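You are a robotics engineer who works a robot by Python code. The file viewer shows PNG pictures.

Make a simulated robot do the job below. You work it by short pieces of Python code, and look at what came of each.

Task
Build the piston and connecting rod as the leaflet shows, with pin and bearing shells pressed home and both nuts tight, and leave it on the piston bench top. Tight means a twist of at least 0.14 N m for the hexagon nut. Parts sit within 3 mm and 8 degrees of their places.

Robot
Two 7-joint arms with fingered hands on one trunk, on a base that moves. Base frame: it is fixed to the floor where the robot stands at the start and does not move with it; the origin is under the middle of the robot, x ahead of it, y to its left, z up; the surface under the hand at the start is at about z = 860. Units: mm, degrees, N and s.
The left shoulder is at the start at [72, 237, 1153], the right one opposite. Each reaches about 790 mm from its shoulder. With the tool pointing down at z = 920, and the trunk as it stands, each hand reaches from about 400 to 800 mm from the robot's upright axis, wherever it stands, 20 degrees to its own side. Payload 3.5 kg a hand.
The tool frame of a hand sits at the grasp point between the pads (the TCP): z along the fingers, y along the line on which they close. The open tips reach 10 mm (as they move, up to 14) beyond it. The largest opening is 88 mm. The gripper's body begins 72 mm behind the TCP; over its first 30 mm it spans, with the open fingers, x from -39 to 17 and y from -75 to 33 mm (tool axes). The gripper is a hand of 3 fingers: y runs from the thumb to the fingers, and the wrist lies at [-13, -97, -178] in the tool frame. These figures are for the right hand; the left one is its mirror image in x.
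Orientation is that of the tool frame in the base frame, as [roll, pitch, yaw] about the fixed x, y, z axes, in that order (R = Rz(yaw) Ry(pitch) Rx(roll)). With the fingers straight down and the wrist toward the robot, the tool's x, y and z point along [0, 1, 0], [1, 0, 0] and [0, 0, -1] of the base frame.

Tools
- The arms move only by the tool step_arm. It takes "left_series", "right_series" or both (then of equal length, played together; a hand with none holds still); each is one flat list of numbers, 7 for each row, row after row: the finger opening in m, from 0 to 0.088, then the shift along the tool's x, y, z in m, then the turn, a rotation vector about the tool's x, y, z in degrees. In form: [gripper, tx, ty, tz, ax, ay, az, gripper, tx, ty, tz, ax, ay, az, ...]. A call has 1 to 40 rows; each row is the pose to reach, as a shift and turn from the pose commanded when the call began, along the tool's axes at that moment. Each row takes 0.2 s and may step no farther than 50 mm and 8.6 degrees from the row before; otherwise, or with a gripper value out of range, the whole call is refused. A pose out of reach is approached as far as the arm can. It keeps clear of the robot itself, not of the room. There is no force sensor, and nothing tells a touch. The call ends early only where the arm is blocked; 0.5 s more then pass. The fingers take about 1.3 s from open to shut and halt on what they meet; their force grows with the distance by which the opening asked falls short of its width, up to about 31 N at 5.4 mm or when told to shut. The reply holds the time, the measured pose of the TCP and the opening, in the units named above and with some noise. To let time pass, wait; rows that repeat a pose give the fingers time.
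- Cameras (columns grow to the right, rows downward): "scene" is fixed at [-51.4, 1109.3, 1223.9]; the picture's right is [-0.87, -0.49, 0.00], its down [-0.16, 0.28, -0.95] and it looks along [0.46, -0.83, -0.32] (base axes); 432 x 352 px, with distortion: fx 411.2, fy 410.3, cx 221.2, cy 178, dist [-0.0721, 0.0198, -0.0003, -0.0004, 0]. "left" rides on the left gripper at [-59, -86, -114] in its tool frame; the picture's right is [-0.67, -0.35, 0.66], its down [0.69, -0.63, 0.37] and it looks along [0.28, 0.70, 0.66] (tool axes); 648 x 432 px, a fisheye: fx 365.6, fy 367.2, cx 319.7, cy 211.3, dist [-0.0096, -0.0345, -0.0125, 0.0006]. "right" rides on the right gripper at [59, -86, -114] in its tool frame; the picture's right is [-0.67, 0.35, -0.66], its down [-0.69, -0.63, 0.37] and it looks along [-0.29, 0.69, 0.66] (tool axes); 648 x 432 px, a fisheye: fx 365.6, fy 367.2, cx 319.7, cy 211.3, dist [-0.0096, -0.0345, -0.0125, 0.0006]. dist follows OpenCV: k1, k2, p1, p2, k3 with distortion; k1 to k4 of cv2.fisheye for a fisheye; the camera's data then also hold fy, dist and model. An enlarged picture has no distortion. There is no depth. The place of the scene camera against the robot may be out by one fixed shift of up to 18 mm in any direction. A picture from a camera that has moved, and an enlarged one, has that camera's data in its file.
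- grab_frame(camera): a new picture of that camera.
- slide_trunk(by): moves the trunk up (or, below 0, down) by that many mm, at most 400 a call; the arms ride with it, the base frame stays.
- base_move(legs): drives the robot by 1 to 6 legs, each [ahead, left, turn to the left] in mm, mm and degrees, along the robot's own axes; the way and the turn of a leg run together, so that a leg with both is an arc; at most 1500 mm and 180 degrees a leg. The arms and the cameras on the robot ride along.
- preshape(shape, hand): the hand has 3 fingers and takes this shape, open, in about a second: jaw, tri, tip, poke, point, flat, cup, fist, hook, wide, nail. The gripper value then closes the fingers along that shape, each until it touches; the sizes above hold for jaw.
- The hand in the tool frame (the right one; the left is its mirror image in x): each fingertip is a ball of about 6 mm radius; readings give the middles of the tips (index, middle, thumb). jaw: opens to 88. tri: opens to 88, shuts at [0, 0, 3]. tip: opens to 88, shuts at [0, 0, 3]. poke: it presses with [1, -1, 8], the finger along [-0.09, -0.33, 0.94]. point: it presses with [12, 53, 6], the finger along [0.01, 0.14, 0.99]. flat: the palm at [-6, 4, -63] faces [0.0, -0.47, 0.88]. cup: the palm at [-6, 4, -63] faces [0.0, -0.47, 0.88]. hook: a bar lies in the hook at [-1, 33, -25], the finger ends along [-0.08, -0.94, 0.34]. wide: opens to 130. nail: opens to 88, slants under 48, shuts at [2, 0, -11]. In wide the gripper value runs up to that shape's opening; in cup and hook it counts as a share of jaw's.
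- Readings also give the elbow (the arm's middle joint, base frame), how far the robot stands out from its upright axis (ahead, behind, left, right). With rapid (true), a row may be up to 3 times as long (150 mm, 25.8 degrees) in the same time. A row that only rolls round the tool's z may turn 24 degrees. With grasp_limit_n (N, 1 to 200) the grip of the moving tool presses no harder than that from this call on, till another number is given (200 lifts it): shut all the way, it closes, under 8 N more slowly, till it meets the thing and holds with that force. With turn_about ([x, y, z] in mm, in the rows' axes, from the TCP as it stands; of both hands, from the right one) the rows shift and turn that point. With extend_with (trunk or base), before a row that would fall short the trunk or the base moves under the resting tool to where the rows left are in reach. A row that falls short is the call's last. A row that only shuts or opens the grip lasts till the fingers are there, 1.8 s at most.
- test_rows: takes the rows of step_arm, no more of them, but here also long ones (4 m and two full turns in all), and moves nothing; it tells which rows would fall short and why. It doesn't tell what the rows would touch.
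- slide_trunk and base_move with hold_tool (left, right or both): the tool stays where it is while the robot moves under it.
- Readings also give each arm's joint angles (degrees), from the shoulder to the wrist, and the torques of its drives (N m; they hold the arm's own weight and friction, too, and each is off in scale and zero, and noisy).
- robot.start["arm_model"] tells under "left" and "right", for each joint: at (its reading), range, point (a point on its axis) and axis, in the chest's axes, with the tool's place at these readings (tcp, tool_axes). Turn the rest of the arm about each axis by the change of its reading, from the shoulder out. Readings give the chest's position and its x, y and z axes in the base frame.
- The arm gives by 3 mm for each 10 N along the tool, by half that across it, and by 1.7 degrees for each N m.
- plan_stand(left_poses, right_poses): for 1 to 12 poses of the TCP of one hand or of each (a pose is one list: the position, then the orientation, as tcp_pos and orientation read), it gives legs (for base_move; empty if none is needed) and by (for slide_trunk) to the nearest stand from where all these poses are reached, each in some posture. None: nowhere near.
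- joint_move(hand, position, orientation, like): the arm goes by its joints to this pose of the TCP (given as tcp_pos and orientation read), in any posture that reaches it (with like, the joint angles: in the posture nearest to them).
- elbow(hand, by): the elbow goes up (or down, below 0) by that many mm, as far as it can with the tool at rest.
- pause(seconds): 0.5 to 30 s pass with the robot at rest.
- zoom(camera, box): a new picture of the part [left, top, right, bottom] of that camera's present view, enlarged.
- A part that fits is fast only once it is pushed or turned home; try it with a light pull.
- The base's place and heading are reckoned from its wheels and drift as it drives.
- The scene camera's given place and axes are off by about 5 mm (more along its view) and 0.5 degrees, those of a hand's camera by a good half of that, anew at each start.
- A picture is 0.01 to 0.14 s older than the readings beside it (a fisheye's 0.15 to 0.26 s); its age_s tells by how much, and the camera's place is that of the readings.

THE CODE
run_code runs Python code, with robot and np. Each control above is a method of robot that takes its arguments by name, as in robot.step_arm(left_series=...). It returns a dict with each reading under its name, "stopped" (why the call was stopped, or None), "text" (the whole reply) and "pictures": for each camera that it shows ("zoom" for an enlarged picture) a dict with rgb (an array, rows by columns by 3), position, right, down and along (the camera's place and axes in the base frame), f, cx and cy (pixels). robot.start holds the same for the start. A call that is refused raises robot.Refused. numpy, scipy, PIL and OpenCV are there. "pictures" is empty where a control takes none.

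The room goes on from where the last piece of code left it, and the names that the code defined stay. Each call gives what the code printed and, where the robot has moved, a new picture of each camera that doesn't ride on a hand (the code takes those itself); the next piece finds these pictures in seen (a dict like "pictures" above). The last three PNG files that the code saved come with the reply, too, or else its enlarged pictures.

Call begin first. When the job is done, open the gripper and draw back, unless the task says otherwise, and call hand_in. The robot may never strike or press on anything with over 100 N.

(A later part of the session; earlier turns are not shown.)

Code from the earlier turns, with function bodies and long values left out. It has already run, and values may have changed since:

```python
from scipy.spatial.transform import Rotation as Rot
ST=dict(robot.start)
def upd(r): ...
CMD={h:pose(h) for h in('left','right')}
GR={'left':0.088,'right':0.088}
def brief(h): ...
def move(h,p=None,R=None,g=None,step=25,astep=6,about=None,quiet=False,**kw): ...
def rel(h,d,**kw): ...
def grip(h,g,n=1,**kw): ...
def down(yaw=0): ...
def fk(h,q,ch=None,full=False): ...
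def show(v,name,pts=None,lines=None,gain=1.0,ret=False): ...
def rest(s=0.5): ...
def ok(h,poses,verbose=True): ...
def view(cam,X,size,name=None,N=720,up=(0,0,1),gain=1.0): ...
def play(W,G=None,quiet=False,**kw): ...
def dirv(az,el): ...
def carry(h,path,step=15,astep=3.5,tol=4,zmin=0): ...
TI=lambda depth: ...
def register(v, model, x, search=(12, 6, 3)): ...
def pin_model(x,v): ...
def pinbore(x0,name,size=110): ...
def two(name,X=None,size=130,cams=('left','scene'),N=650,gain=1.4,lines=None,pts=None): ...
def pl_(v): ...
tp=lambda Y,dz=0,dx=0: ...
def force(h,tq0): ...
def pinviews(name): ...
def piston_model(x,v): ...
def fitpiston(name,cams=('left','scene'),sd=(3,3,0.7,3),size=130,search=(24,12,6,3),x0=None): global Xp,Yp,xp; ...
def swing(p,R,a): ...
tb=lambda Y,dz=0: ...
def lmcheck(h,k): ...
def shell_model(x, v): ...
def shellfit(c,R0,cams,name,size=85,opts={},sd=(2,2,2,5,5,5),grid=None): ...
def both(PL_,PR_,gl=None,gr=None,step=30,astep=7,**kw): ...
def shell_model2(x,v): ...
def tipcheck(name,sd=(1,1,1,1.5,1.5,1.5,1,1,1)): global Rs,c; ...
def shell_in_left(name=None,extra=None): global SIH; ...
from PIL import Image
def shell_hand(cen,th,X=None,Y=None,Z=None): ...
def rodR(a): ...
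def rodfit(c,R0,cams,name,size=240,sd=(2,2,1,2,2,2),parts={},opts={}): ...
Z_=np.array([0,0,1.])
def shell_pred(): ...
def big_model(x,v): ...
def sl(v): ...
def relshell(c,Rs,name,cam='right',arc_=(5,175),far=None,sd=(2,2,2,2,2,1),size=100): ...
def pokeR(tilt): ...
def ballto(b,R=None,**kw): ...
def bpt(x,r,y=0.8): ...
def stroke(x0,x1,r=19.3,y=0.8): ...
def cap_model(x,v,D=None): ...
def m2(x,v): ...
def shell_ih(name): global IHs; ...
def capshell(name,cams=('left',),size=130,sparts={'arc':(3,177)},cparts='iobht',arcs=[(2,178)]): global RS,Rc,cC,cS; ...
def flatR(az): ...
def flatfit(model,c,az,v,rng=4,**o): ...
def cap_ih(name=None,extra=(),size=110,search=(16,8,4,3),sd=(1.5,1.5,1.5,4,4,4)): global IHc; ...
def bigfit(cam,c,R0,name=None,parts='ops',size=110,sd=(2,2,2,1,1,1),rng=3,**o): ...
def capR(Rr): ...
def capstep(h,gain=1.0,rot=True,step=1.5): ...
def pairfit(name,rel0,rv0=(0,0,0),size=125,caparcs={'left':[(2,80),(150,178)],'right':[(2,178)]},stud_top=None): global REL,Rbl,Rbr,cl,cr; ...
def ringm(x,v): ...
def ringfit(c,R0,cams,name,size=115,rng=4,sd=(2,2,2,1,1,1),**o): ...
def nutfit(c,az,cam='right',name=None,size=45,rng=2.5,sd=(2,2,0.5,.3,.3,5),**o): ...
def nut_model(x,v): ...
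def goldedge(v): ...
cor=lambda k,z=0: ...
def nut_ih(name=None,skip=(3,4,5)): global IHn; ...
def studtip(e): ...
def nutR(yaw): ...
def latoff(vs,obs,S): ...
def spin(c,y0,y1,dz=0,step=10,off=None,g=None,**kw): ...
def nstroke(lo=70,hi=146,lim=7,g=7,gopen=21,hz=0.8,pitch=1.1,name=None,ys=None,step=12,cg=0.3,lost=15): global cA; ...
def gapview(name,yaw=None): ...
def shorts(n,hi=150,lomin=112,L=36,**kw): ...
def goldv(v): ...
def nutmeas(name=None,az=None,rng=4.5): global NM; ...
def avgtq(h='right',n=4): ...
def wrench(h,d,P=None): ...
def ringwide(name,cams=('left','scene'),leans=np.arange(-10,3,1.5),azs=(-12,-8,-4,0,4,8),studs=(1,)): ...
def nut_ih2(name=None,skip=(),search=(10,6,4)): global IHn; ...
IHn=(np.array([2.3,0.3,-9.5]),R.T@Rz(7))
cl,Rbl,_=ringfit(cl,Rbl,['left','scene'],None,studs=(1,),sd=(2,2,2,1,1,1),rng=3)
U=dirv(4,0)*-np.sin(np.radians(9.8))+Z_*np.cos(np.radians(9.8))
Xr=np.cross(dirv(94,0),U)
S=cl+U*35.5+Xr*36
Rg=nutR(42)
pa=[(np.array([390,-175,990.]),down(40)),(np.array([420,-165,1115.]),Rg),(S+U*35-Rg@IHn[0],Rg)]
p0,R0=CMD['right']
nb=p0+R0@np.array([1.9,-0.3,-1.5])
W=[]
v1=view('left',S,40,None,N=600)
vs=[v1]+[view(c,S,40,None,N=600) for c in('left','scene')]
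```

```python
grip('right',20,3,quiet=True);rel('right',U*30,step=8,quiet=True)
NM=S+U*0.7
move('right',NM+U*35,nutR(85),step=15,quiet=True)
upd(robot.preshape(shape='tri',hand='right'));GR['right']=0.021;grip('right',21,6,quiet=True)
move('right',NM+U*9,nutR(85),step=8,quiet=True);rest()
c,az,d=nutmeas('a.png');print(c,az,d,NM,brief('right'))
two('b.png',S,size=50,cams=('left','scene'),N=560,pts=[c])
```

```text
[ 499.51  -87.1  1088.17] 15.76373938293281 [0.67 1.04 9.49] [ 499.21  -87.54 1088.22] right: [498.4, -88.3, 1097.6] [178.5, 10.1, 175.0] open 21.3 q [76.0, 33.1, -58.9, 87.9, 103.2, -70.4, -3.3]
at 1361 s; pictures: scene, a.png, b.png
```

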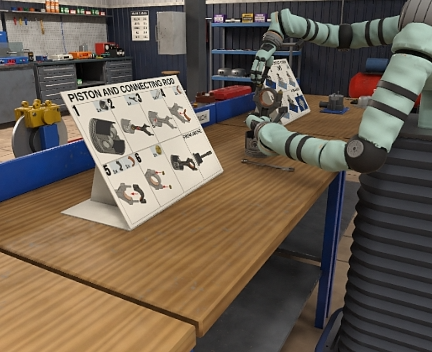

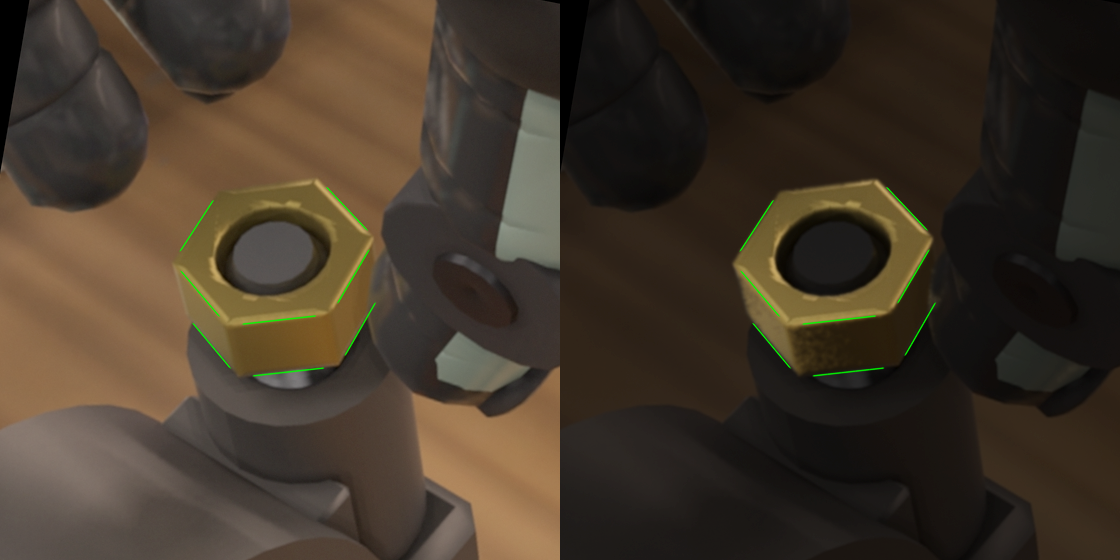

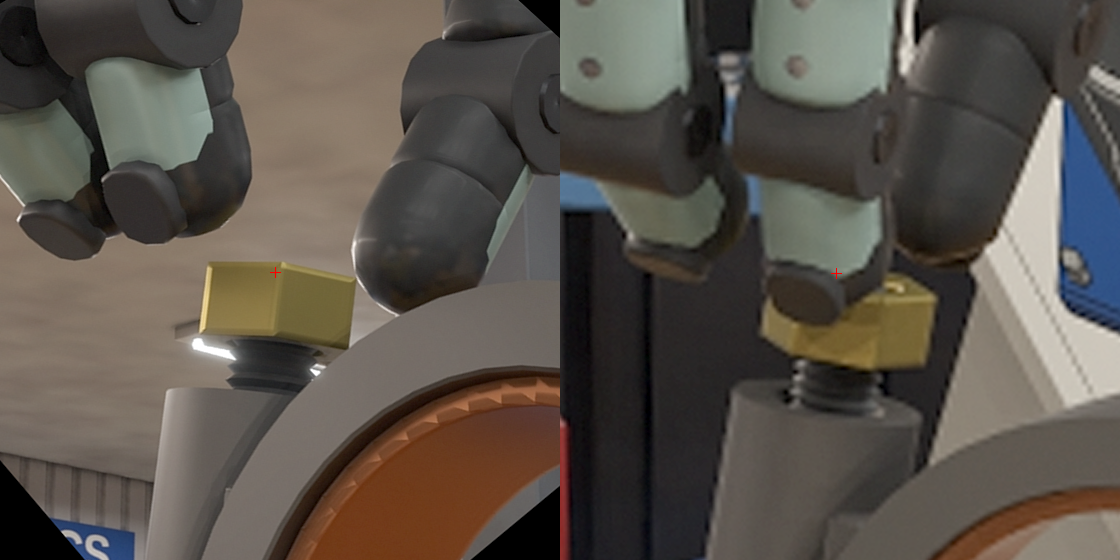

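```python
NM=c-U*1.0;c,az,d=nutmeas();p0,R0=CMD['right'];cA=p0+R0@d;NM[:2]=c[:2];print(cA,d)
NS={'az':az,'yaw':85,'tot':0}
move('right',cA+U*0.8,nutR(85),step=3,quiet=True)
for k in range(10):
    tr,st=nstroke(lo=44,hi=118,name='b.png',pitch=1.25,hz=0.8,lim=6,g=7.5)
gapview('a.png')
```

```text
[ 499.49  -85.77 1086.67] [ 0.13  1.75 10.59]
stroke 106->44: turned 45 total 45 az 30.8 in tool [ 0.8 -0.2  1.1] dtq [0.12 0.06 0.01] 
stroke 118->44: turned 55 total 99 az 36.3 in tool [1.3 0.9 2.4] dtq [-0.2   0.11  0.06] 
stroke 118->44: turned 59 total 159 az 37.2 in tool [0.1 0.4 1.4] dtq [-0.06  0.22  0.01] 
stroke 118->44: turned 64 total 223 az 33.1 in tool [ 0.7 -0.5  1.1] dtq [-0.11  0.28  0.04] 
stroke 118->44: turned 55 total 278 az 38.1 in tool [-1.  -2.   0.2] dtq [-0.02  0.28  0.  ] 
stroke 118->44: turned 62 total 340 az 36.1 in tool [ 0.2 -1.  -0.1] dtq [-0.05  0.08 -0.02] 
stroke 118->44: turned 59 total 399 az 36.8 in tool [ 0.1 -0.4 -0.3] dtq [-0.03  0.07 -0.04] 
stroke 118->44: turned 56 total 455 az 40.5 in tool [ 0.8 -0.4  0.9] dtq [-0.06  0.22  0.01] 
stroke 118->44: turned 61 total 516 az 39.3 in tool [ 1.4 -1.3 -0.2] dtq [-0.1   0.04  0.  ] 
stroke 118->44: turned 64 total 581 az 35.2 in tool [ 2.8 -0.4 -0.7] dtq [ 0.07  0.01 -0.02]
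at 1442 s; pictures: scene, b.png, a.png
```

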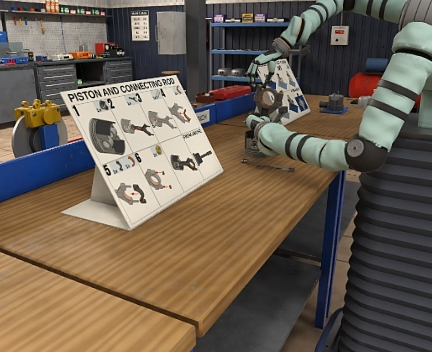

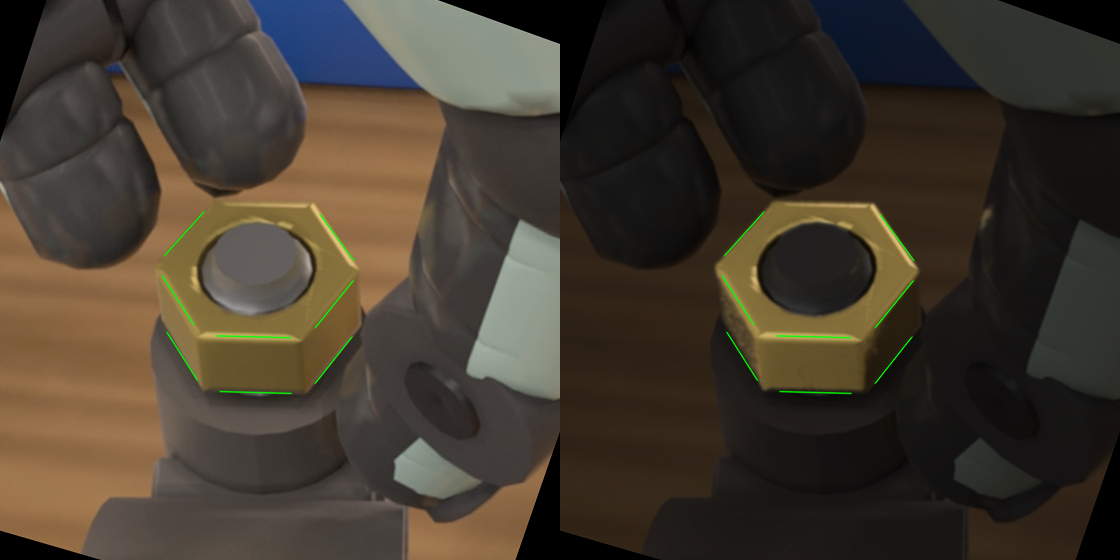

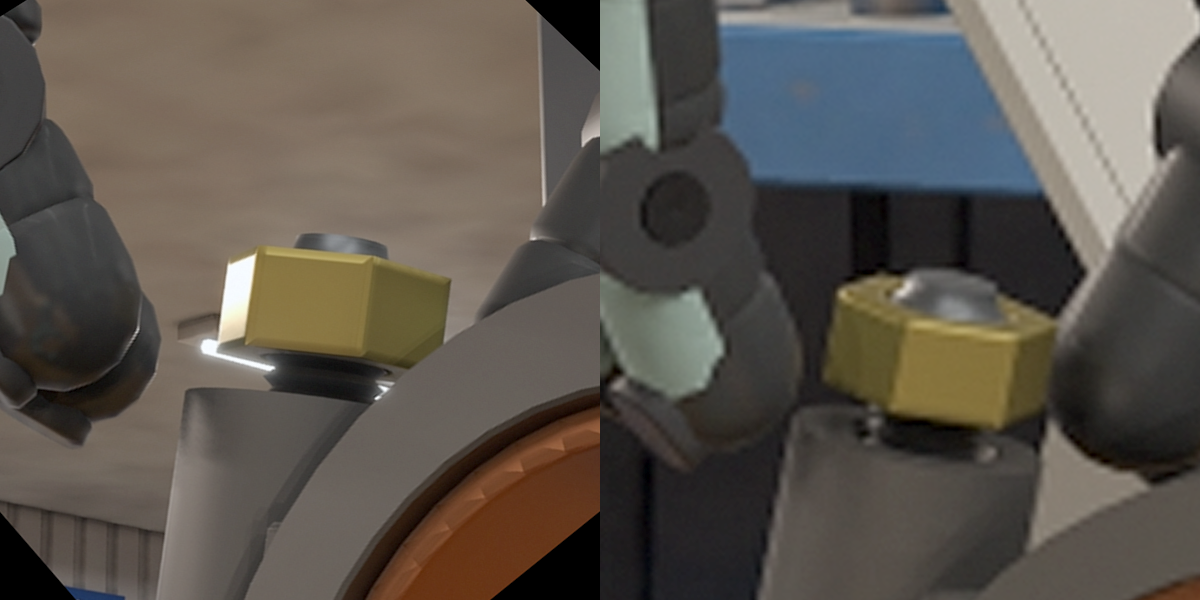

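```python
cA=cA+U*1.8;NS['tot']=0
for k in range(12):
    tr,st=nstroke(lo=48,hi=118,name='b.png',pitch=1.25,hz=0.8,lim=6,g=7.5)
    if tr<25: break
gapview('a.png');print(ST['left_fingertips'],ST['left_opening'])
```

```text
Traceback (most recent call last):
  File "code243", line 3, in <module>
    tr,st=nstroke(lo=48,hi=118,name='b.png',pitch=1.25,hz=0.8,lim=6,g=7.5)
          ~~~~~~~^^^^^^^^^^^^^^^^^^^^^^^^^^^^^^^^^^^^^^^^^^^^^^^^^^^^^^^^^
  File "code216", line 7, in nstroke
    spin(cA+U*hz,NS['yaw'],ys,step=16,g=gopen)
    ~~~~^^^^^^^^^^^^^^^^^^^^^^^^^^^^^^^^^^^^^^
  File "code212", line 6, in spin
    return play({'right':W},None if g is None else {'right':[g/1000]*n},quiet=True,**kw)
  File "code22", line 8, in play
    r=upd(robot.step_arm(**args,**kw))
          ~~~~~~~~~~~~~~^^^^^^^^^^^^^
Refused: row 1 steps farther than a row can; nothing moved
at 1442 s; pictures: scene
```

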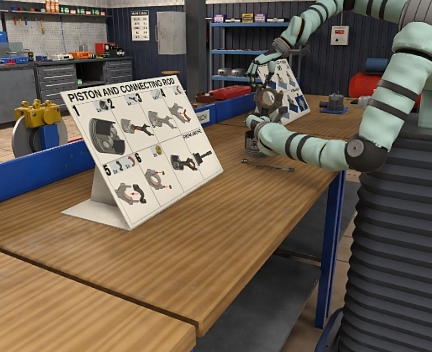

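```python
_spin0=spin
def spin(c,y0,y1,dz=0,step=10,off=None,g=None,**kw):
    if step>8.4 and off is None and np.linalg.norm(c-CMD['right'][0])>0.5: move('right',c,CMD['right'][1],step=4,quiet=True)
    return _spin0(c,y0,y1,dz,step,off,g,**kw)
for k in range(12):
    tr,st=nstroke(lo=48,hi=118,name='b.png',pitch=1.25,hz=0.8,lim=6,g=7.5)
    if tr<25: break
gapview('a.png');print(ST['left_fingertips'],ST['left_opening'])
```

```text
stroke 118->48: turned 56 total 56 az 39.2 in tool [0.7 2.2 1.1] dtq [ 0.02  0.03 -0.03] 
stroke 118->48: turned 62 total 118 az 37.0 in tool [0.7 0.5 0.7] dtq [-0.01  0.14  0.03] 
stroke 118->48: turned 56 total 175 az 40.6 in tool [0.1 1.1 2.8] dtq [-0.1   0.08  0.07] 
stroke 118->48: turned 58 total 232 az 43.0 in tool [-0.3  0.7  2. ] dtq [0.08 0.14 0.02] 
stroke 118->48: turned 64 total 296 az 39.1 in tool [0.1 1.  2.7] dtq [-0.07  0.06  0.08] 
stroke 118->48: turned 57 total 353 az 42.3 in tool [ 0.4 -0.5  2.3] dtq [-0.02  0.12  0.02] 
stroke 118->48: turned 57 total 410 az 45.2 in tool [ 0.2 -0.1  1.4] dtq [0.   0.38 0.04] 
stroke 118->48: turned 63 total 473 az 42.1 in tool [0.3 0.8 3. ] dtq [-0.09  0.13 -0.03] 
stroke 118->48: turned 62 total 536 az 39.6 in tool [ 0.1 -0.5  3. ] dtq [-0.04  0.19  0.04] 
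stroke 118->48: turned 54 total 589 az 46.0 in tool [ 0.2 -0.7  1. ] dtq [-0.03  0.14  0.08] 
stroke 118->48: turned 60 total 649 az 46.2 in tool [-0.2 -0.4  0.9] dtq [-0.01  0.2   0.02] 
stroke 118->48: turned 61 total 710 az 45.3 in tool [ 0.6 -0.6  1. ] dtq [-0.02  0.05  0.05] 
[[-5.7, 15.6, 3.0], [9.9, 15.9, 3.1], [-0.3, -17.3, 2.5]] 18.8
at 1539 s; pictures: scene, b.png, a.png
```

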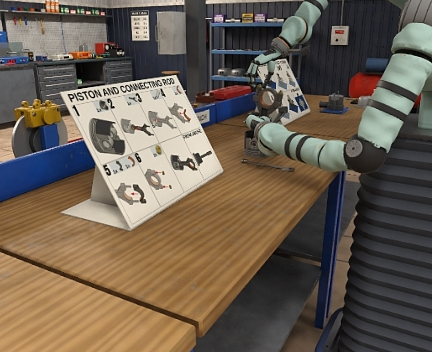

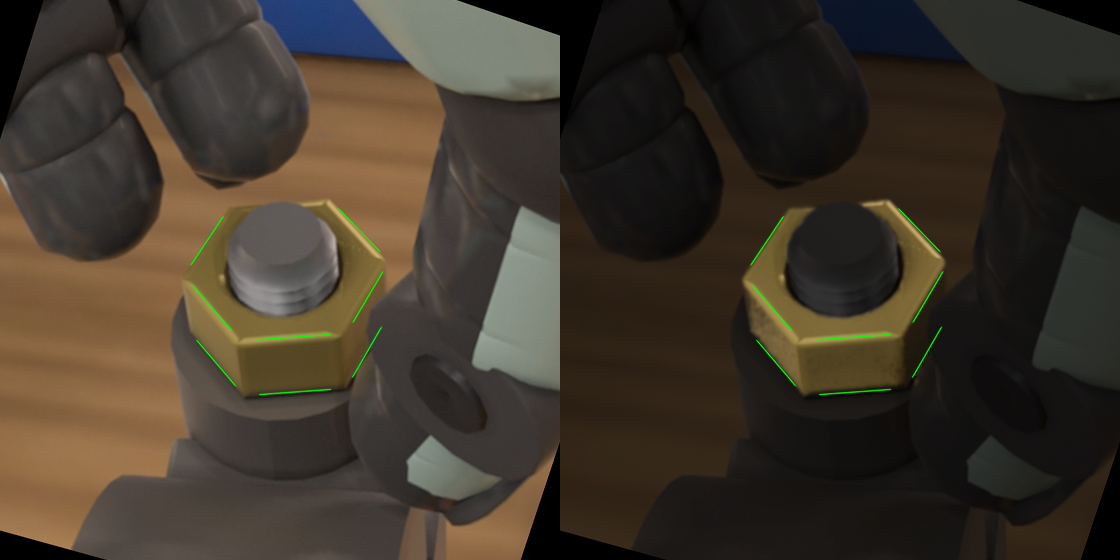

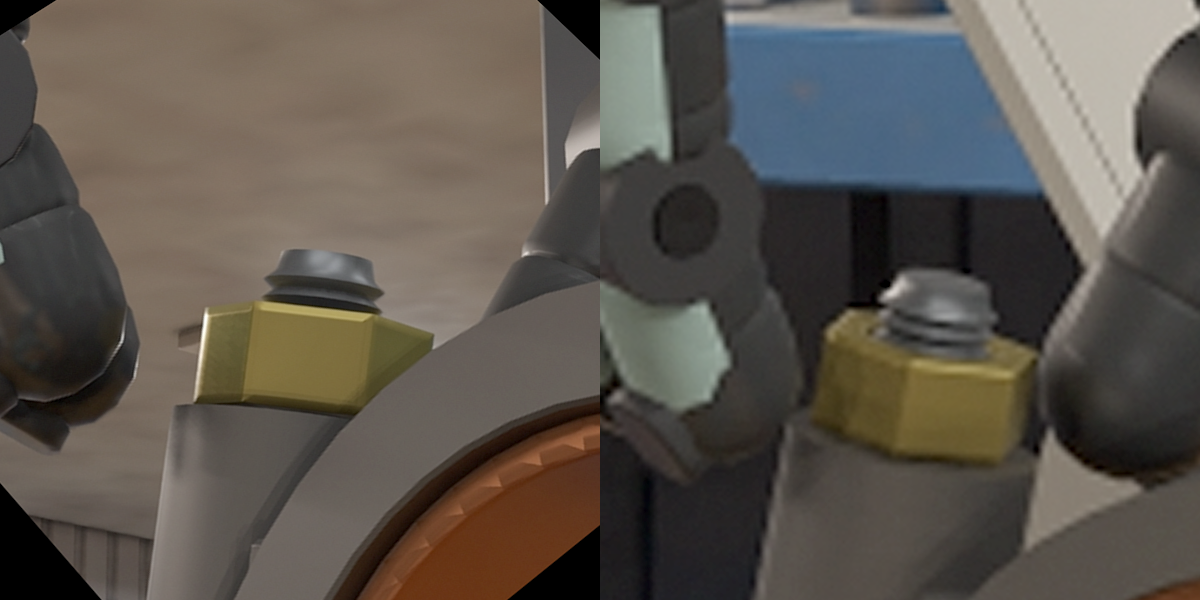

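```python
def shorts(n,hi=116,lomin=84,L=36,**kw):
    for k in range(n):
        ys=NS['az']+90;ys=ys+60*np.floor((hi-ys)/60)
        if ys<lomin: ys+=30
        tr,st=nstroke(lo=round(ys-L),ys=round(ys),name='b.png',pitch=1.25,step=6,**kw)
        if tr<8: return True
shorts(10,hz=1.0,lim=8,g=7)
gapview('a.png')
```

```text
stroke 105->69: turned 36 total 746 az 9.6 in tool [1.  0.2 2.3] dtq [-0.01  0.24  0.05] 
stroke 100->64: turned 15 total 760 az 55.1 in tool [0.3 0.  2.8] dtq [-0.01  0.07  0.  ] 
stroke 85->49: turned 18 total 778 az 37.5 in tool [-0.5 -0.6  2.3] dtq [-0.05  0.08  0.06] 
stroke 98->62: turned 32 total 810 az 5.6 in tool [0.  3.2 2.8] dtq [0.02 0.01 0.06] 
stroke 96->60: turned 13 total 823 az 52.5 in tool [ 0.1 -2.3  1.1] dtq [0.05 0.1  0.09] 
stroke 113->77: turned 23 total 846 az 29.1 in tool [ 1.7 -0.4  2. ] dtq [0.05 0.12 0.01] 
stroke 89->53: turned 8 total 854 az 21.4 in tool [-0.3  0.1  2.1] dtq [0.1  0.41 0.  ]
at 1590 s; pictures: scene, b.png, a.png
```

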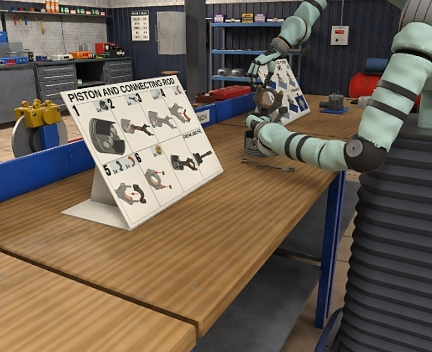

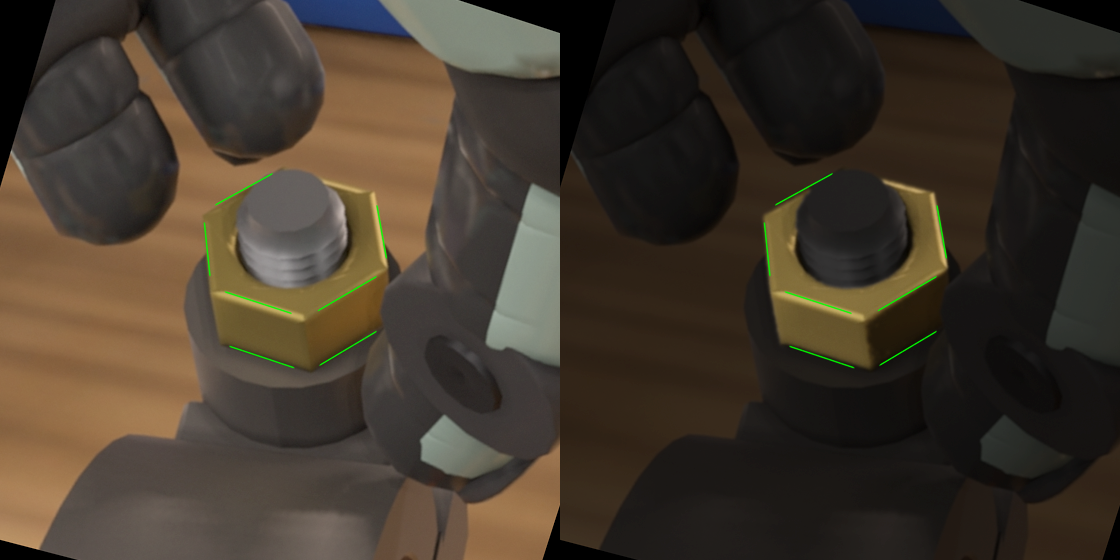

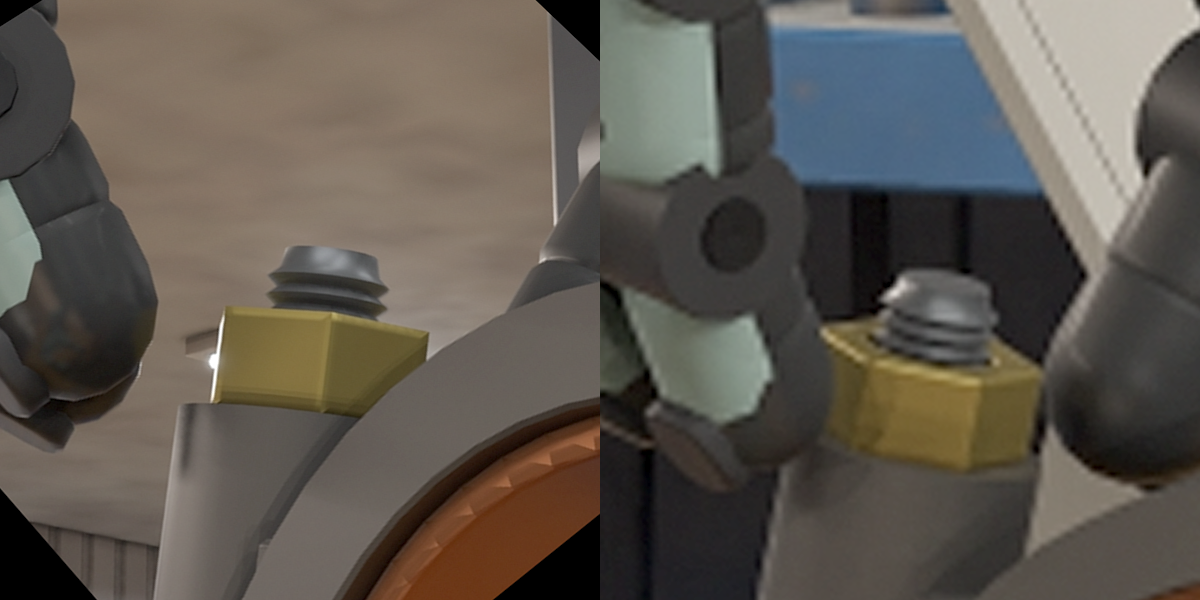

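```python
for k in range(3):
    ys=NS['az']+90;ys=ys+60*np.floor((116-ys)/60)
    if ys<92: ys+=30
    tr,st=nstroke(lo=round(ys-42),ys=round(ys),name='b.png',pitch=1.25,step=5,hz=0.6,lim=9,g=7)
```

```text
stroke 111->69: turned 6 total 860 az 15.4 in tool [0.2 1.5 1.7] dtq [0.1  0.17 0.1 ] 
stroke 105->63: turned 1 total 861 az 14.2 in tool [-0.3 -0.6  2.6] dtq [0.1  0.13 0.07] 
stroke 104->62: turned 0 total 861 az 14.0 in tool [-0.6  1.6  2.1] dtq [0.1  0.23 0.11]
at 1614 s; pictures: scene, b.png
```

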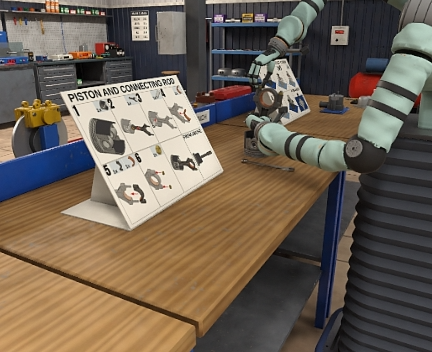

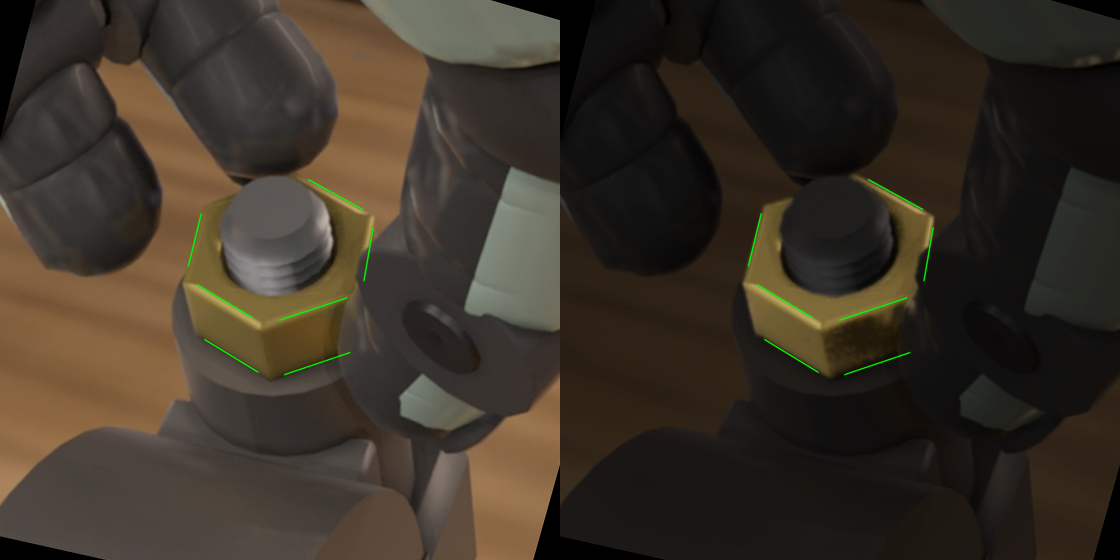

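```python
def wcov(h):
    q=ST[h+'_joint angles'];P,RR,pts,axs=fk(h,q,None,True);J=np.hstack([np.cross(axs,P-pts)/1000,axs]);sg=np.array([.1,.1,.07,.04,.02,.02,.015])
    return np.sqrt(np.diag(np.linalg.inv((J/sg[:,None]).T@(J/sg[:,None]))))
def wrench(h,d,P=None):
    q=ST[h+'_joint angles'];P0,RR,pts,axs=fk(h,q,None,True);P=P0 if P is None else P
    J=np.hstack([np.cross(axs,P-pts)/1000,axs]);w=1/np.array([.1,.1,.07,.04,.02,.02,.015])
    return np.linalg.lstsq(J*w[:,None],d*w,rcond=None)[0]
print('sd per reading',wcov('right').round(3))
move('right',cA+U*30,nutR(80),step=10,quiet=True)
upd(robot.preshape(shape='tip',hand='right'));GR['right']=0.021;grip('right',21,6,quiet=True)
ys=104;move('right',cA+U*8,nutR(ys+6),step=8,quiet=True);move('right',cA+U*0.3,nutR(ys),step=3,quiet=True);rest()
c,az,d=nutmeas('a.png');print(az,d,ST['right_fingertips'])
cA=cA+nutR(ys)@np.array([d[0],d[1]+0.5,0])*0.8
def baseline(ys,angs,hz=0.3):
    move('right',cA+U*hz,nutR(ys+6),quiet=True);spin(cA+U*hz,ys+6,ys,step=3);B=[];y0=ys
    for a in angs:
        spin(cA+U*hz,y0,ys-a,step=3);y0=ys-a;B.append(avgtq(n=5)[0])
    spin(cA+U*hz,y0,ys+6,step=8);spin(cA+U*hz,ys+6,ys,step=3);rest();return B
angs=[6,12,18,24,30];B=baseline(ys,angs)
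print(nutmeas('b.png'))
```

```text
sd per reading [0.25 0.33 0.28 0.16 0.05 0.07]
12.61690570031168 [1.29 0.62 1.77] [[0.4, 15.7, 2.7], [-7.4, -3.1, -39.0], [0.5, -18.7, 3.1]]
(array([ 496.03,  -85.32, 1082.17]), np.float64(14.139894660741735), array([ 0.35, -1.29,  0.92]))
at 1643 s; pictures: scene, a.png, b.png
```

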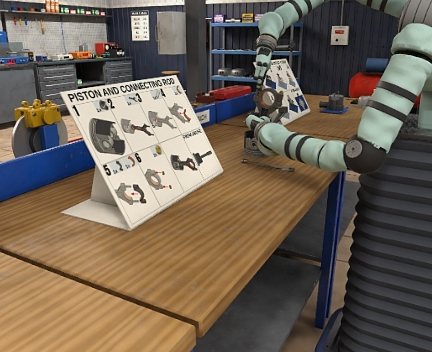

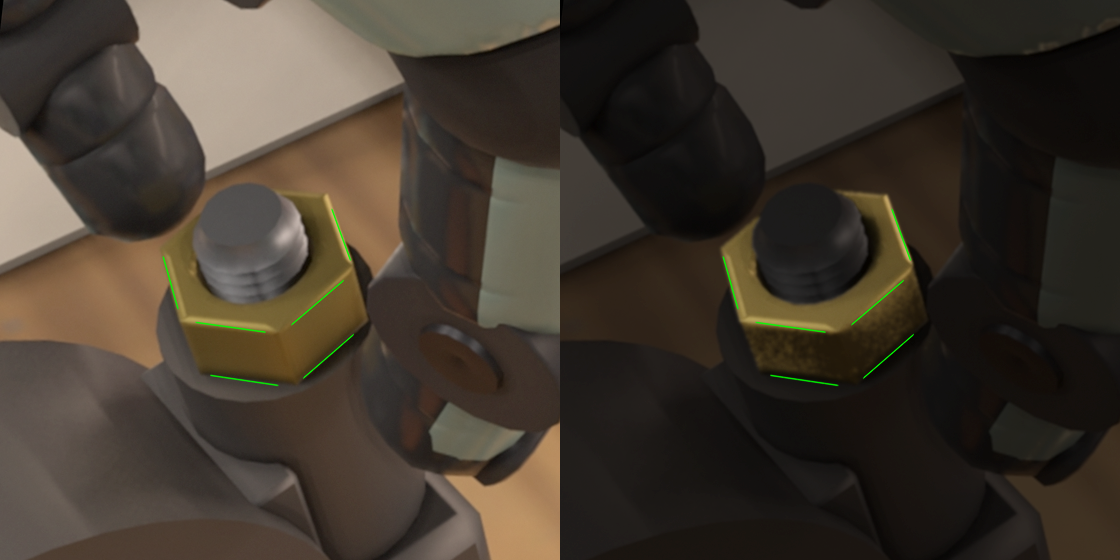

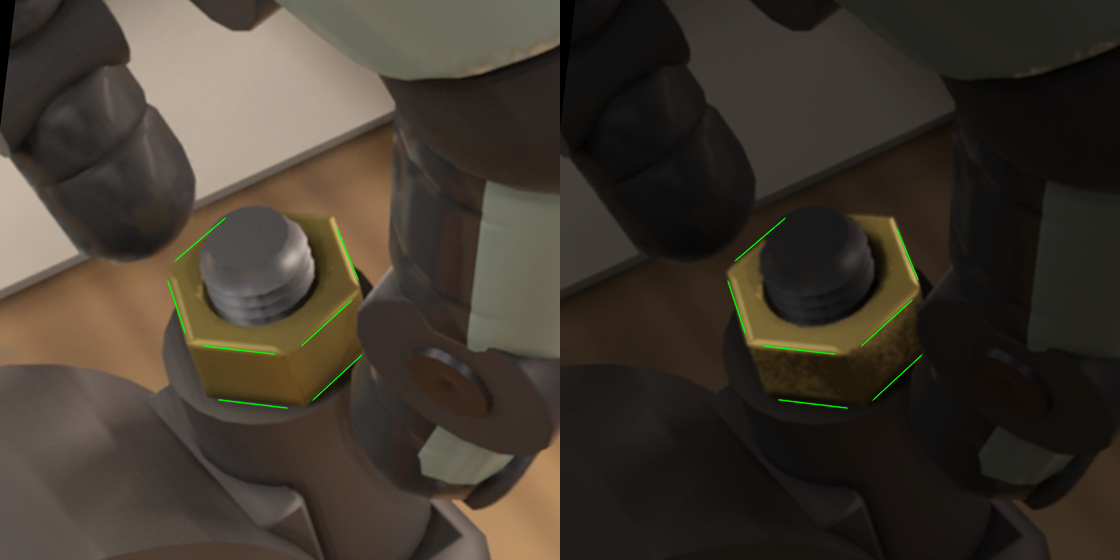

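```python
def twist(ys,angs,B,lim,g,hz=0.7,name='a.png',tmax=0.45):
    move('right',cA+U*hz,nutR(ys),quiet=True)
    gs=[14,g,g,g,g];play({'right':[CMD['right']]*len(gs)},{'right':[x/1000 for x in gs]},grasp_limit_n=lim,quiet=True);rest();print('closed',ST['right_fingertips'][0],ST['right_fingertips'][2],ST['right_opening'])
    y0=ys;ims=[];out=[]
    for a,b in zip(angs,B):
        spin(cA+U*hz,y0,ys-a,step=3);y0=ys-a;m=avgtq(n=5)[0];W=wrench('right',m-b);ft=np.array(ST['right_fingertips']);out.append(W[3:]@U)
        print(a,'F',W[:3].round(1),'twist',round(W[3:]@U,3),ft[0],ft[2],ST['right_opening'])
        ims.append(show(view('right',NM-U*3,42,None,N=380),None,gain=1.3,ret=True))
        if np.linalg.norm(W[:2])>4.5 or -W[3:]@U>tmax or ft[0,1]-ft[2,1]<13: break
    Image.fromarray(np.hstack(ims)).save(name)
    NS['yaw']=y0;return out
o=twist(ys,angs,B,15,5)
```

```text
closed [1.4, 8.5, 2.0] [1.5, -10.6, 2.0] 12.4
6 F [ 0.9  1.3 -2. ] twist 0.109 [1.4 8.5 2. ] [ -0.1 -10.6   1.4] 12.6
12 F [-0.   0.8 -1.3] twist -0.02 [1.4 8.5 2. ] [ -0.1 -10.6   1.4] 12.4
18 F [-1.2  0.8 -0.7] twist -0.136 [1.4 8.5 2. ] [ -0.1 -10.6   1.4] 12.4
24 F [-0.2  0.5 -1.1] twist -0.054 [1.4 8.5 2. ] [ -0.1 -10.6   1.4] 12.3
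30 F [-0.1  1.3 -0.7] twist -0.101 [1.4 8.5 2. ] [ -0.1 -10.6   1.4] 11.8
at 1663 s; pictures: scene, a.png
```

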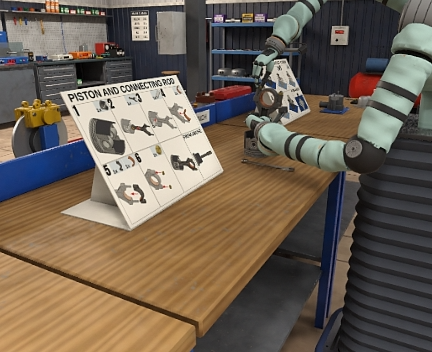

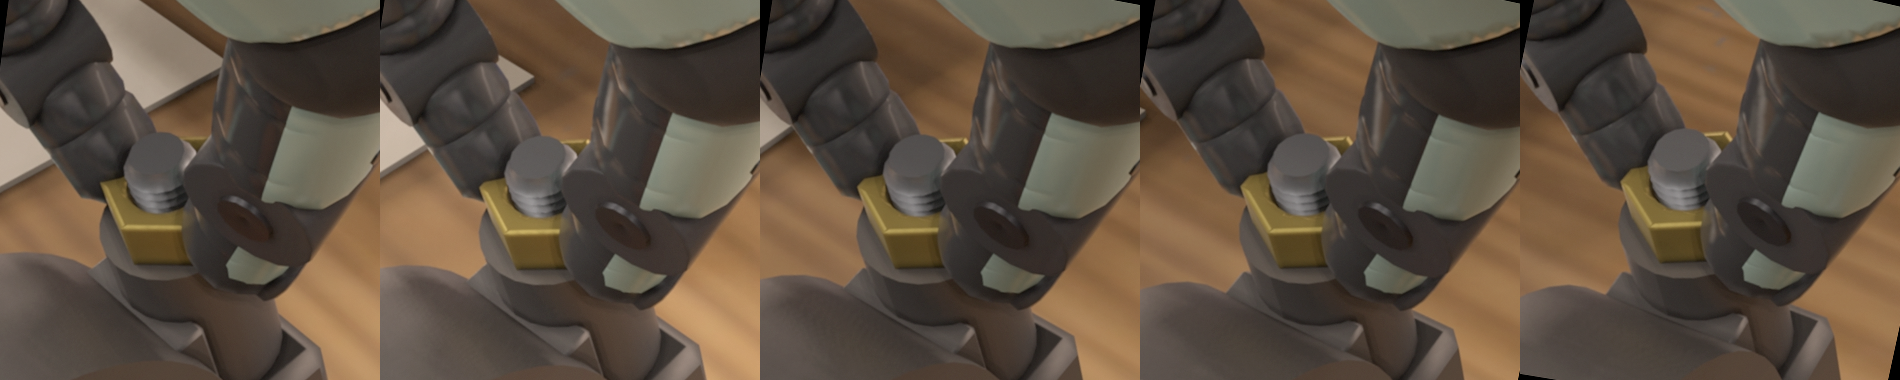

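```python
grip('right',21,3,quiet=True);rest();c,az,d=nutmeas('b.png');print(az,d)
```

```text
59.81474077757112 [-0.96  0.14  2.  ]
at 1665 s; pictures: scene, b.png
```

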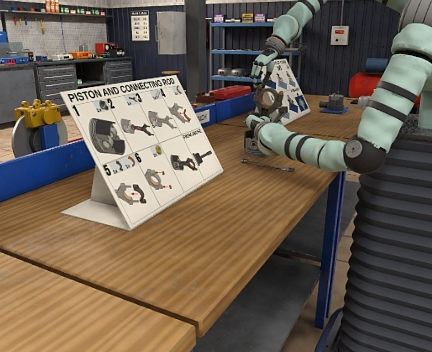

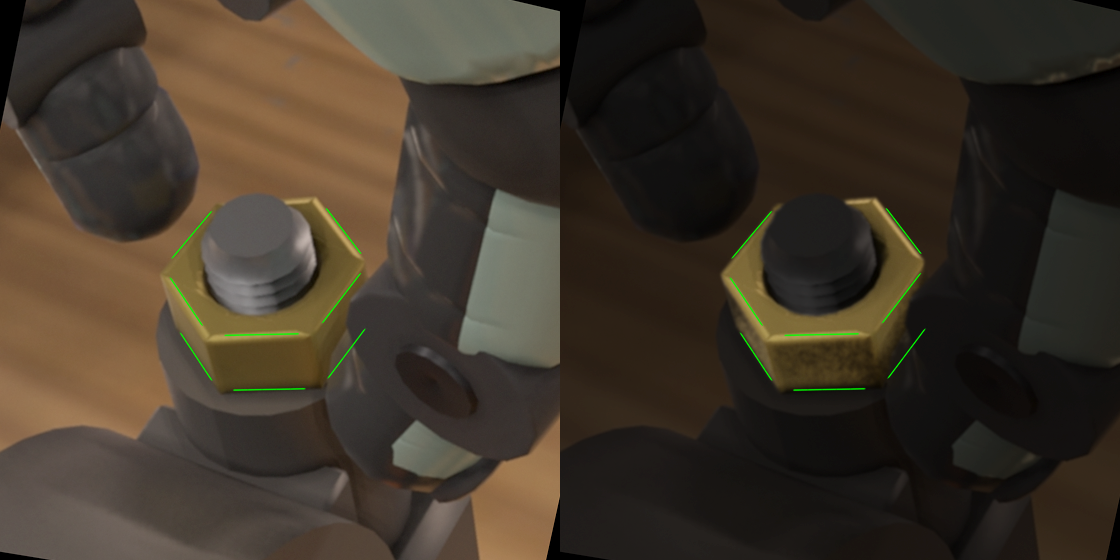

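```python
cA=cA+nutR(74)@np.array([d[0],d[1]+0.5,0])*0.5
ys=95;angs=[10,18,26,34,42];B=baseline(ys,angs,hz=0.7)
c,az,d=nutmeas('b.png');print(az,d)
o=twist(ys,angs,B,28,3)
```

```text
59.9094185531454 [ 1.52 -1.71  2.2 ]
closed [0.9, 9.1, 3.8] [0.3, -13.2, 3.4] 4.5
10 F [ 0.1  0.2 -1.7] twist -0.119 [1.1 7.6 4.1] [ -2.4 -11.7   3. ] 4.5
18 F [ 1.2  0.8 -1.7] twist -0.016 [1.1 7.4 4. ] [ -2.2 -11.7   2.7] 4.1
26 F [-2.8 -0.2 -1.1] twist -0.072 [0.8 6.3 3.1] [-1.3 -7.9  3. ] 3.7
34 F [-3.9  0.3 -2.3] twist -0.123 [0.8 6.3 3.1] [-0.3 -8.6  1.2] 6.4
42 F [-3.4  1.2 -2. ] twist -0.036 [0.8 6.3 3.1] [ 0.3 -8.6  1.9] 4.6
at 1709 s; pictures: scene, b.png, a.png
```

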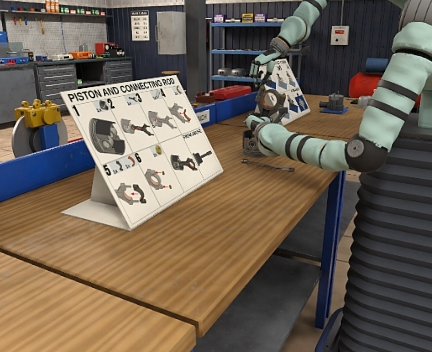

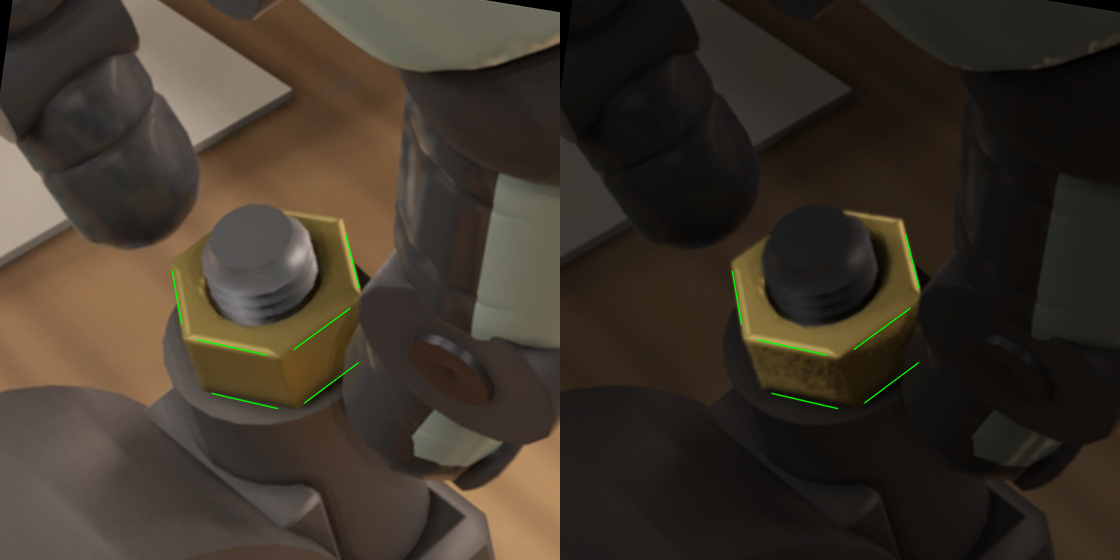

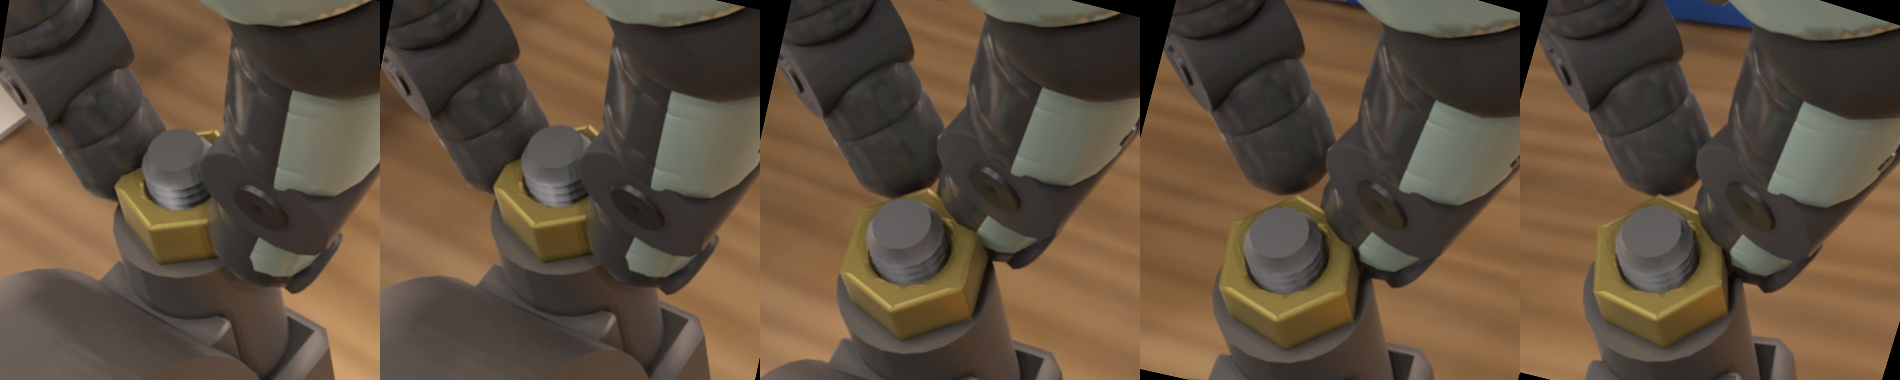

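```python
gs=[7,10,13,16,19,22,22];play({'right':[CMD['right']]*len(gs)},{'right':[x/1000 for x in gs]},grasp_limit_n=200,quiet=True);rest(1)
c,az,d=nutmeas('b.png');print(az,d)
rel('right',U*35,step=8,quiet=True);rest()
cl,Rbl,_=ringfit(cl,Rbl,['left','scene'],'a.png',studs=(),sd=(2,2,2,1,1,1),rng=6);print(Rbl[:,0],ST['left_fingertips'],ST['left_opening'])
```

```text
11.62234967891422 [-3.11  0.03  2.39]
['left', 'scene'] big [ 468.52  -86.46 1045.56] rot [-0.97 -1.02  0.13] score 3.06
[-0.22  0.03  0.98] [[-5.5, 15.8, 3.2], [8.6, 16.5, 4.0], [-0.4, -18.0, 2.0]] 18.8
at 1714 s; pictures: scene, b.png, a.png
```

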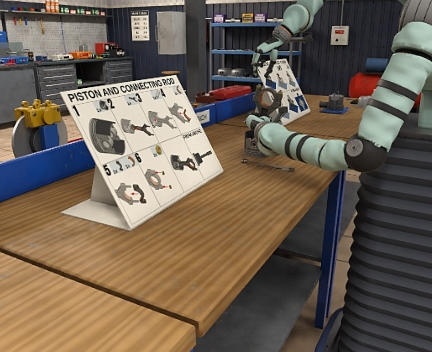

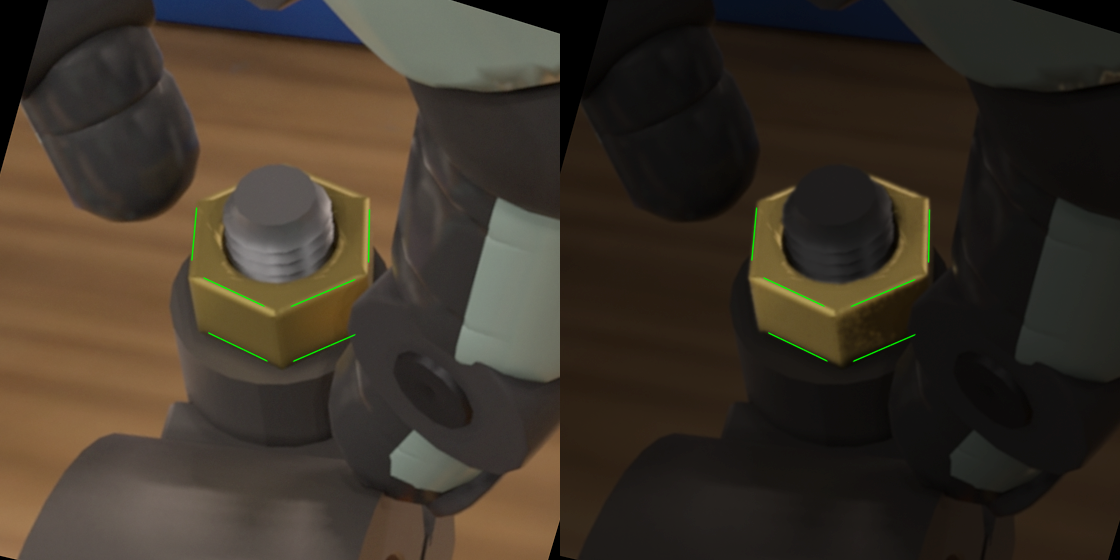

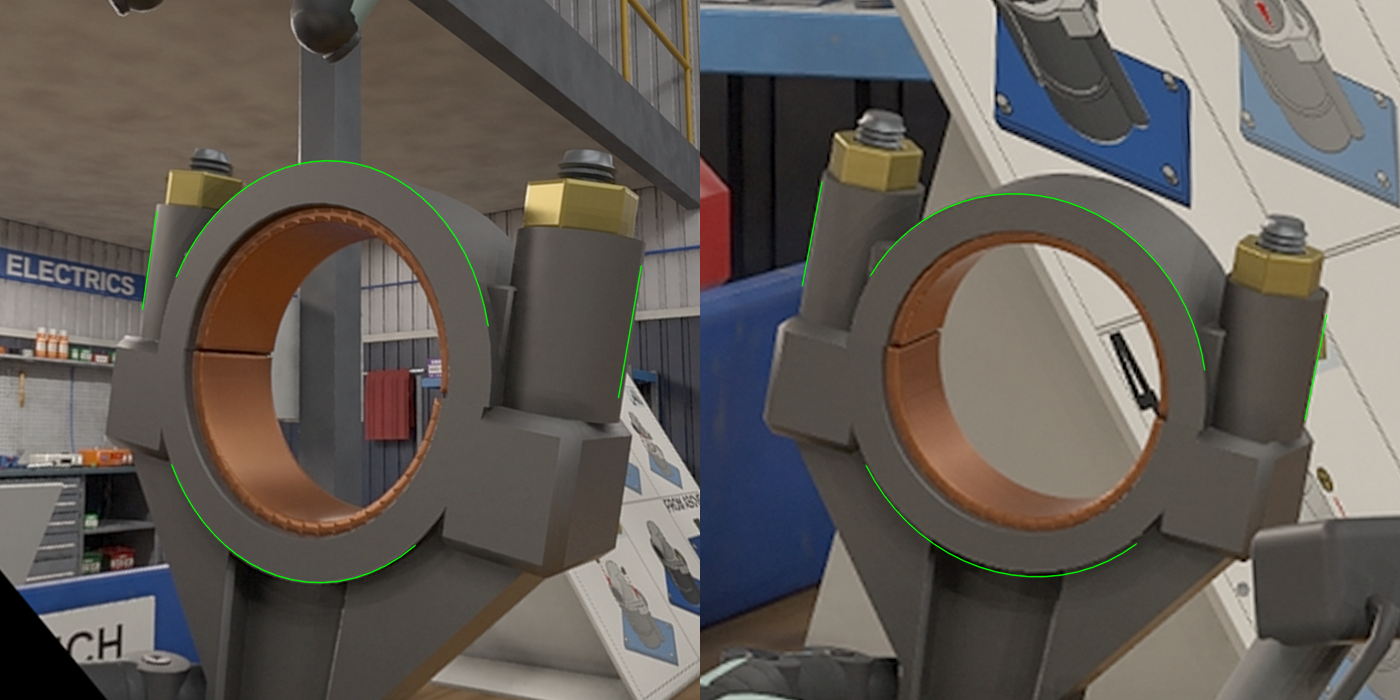

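```python
r=robot.grab_frame(camera='scene');Image.fromarray(r['pictures']['scene']['rgb']).resize((864,704),Image.LANCZOS).save('a.png')
r=robot.grab_frame(camera='left');l=r['pictures']['left']['rgb']
r=robot.grab_frame(camera='right');rr=r['pictures']['right']['rgb']
Image.fromarray(np.hstack([l,rr])).save('b.png')
view('scene',np.array([425,16,866.]),220,'c.png',N=800,gain=1.3)
print(brief('left'),brief('right'))
```

```text
left: [481.4, -85.7, 983.9] [89.0, 83.5, 2.9] open 18.8 q [13.1, 18.4, -23.1, 87.2, 128.2, -28.8, -6.6] right: [491.0, -83.5, 1118.7] [173.8, 7.7, 142.6] open 22.1 q [135.3, 24.6, -136.4, 100.5, 20.2, -6.2, 125.4]
at 1714 s; pictures: a.png, b.png, c.png
```

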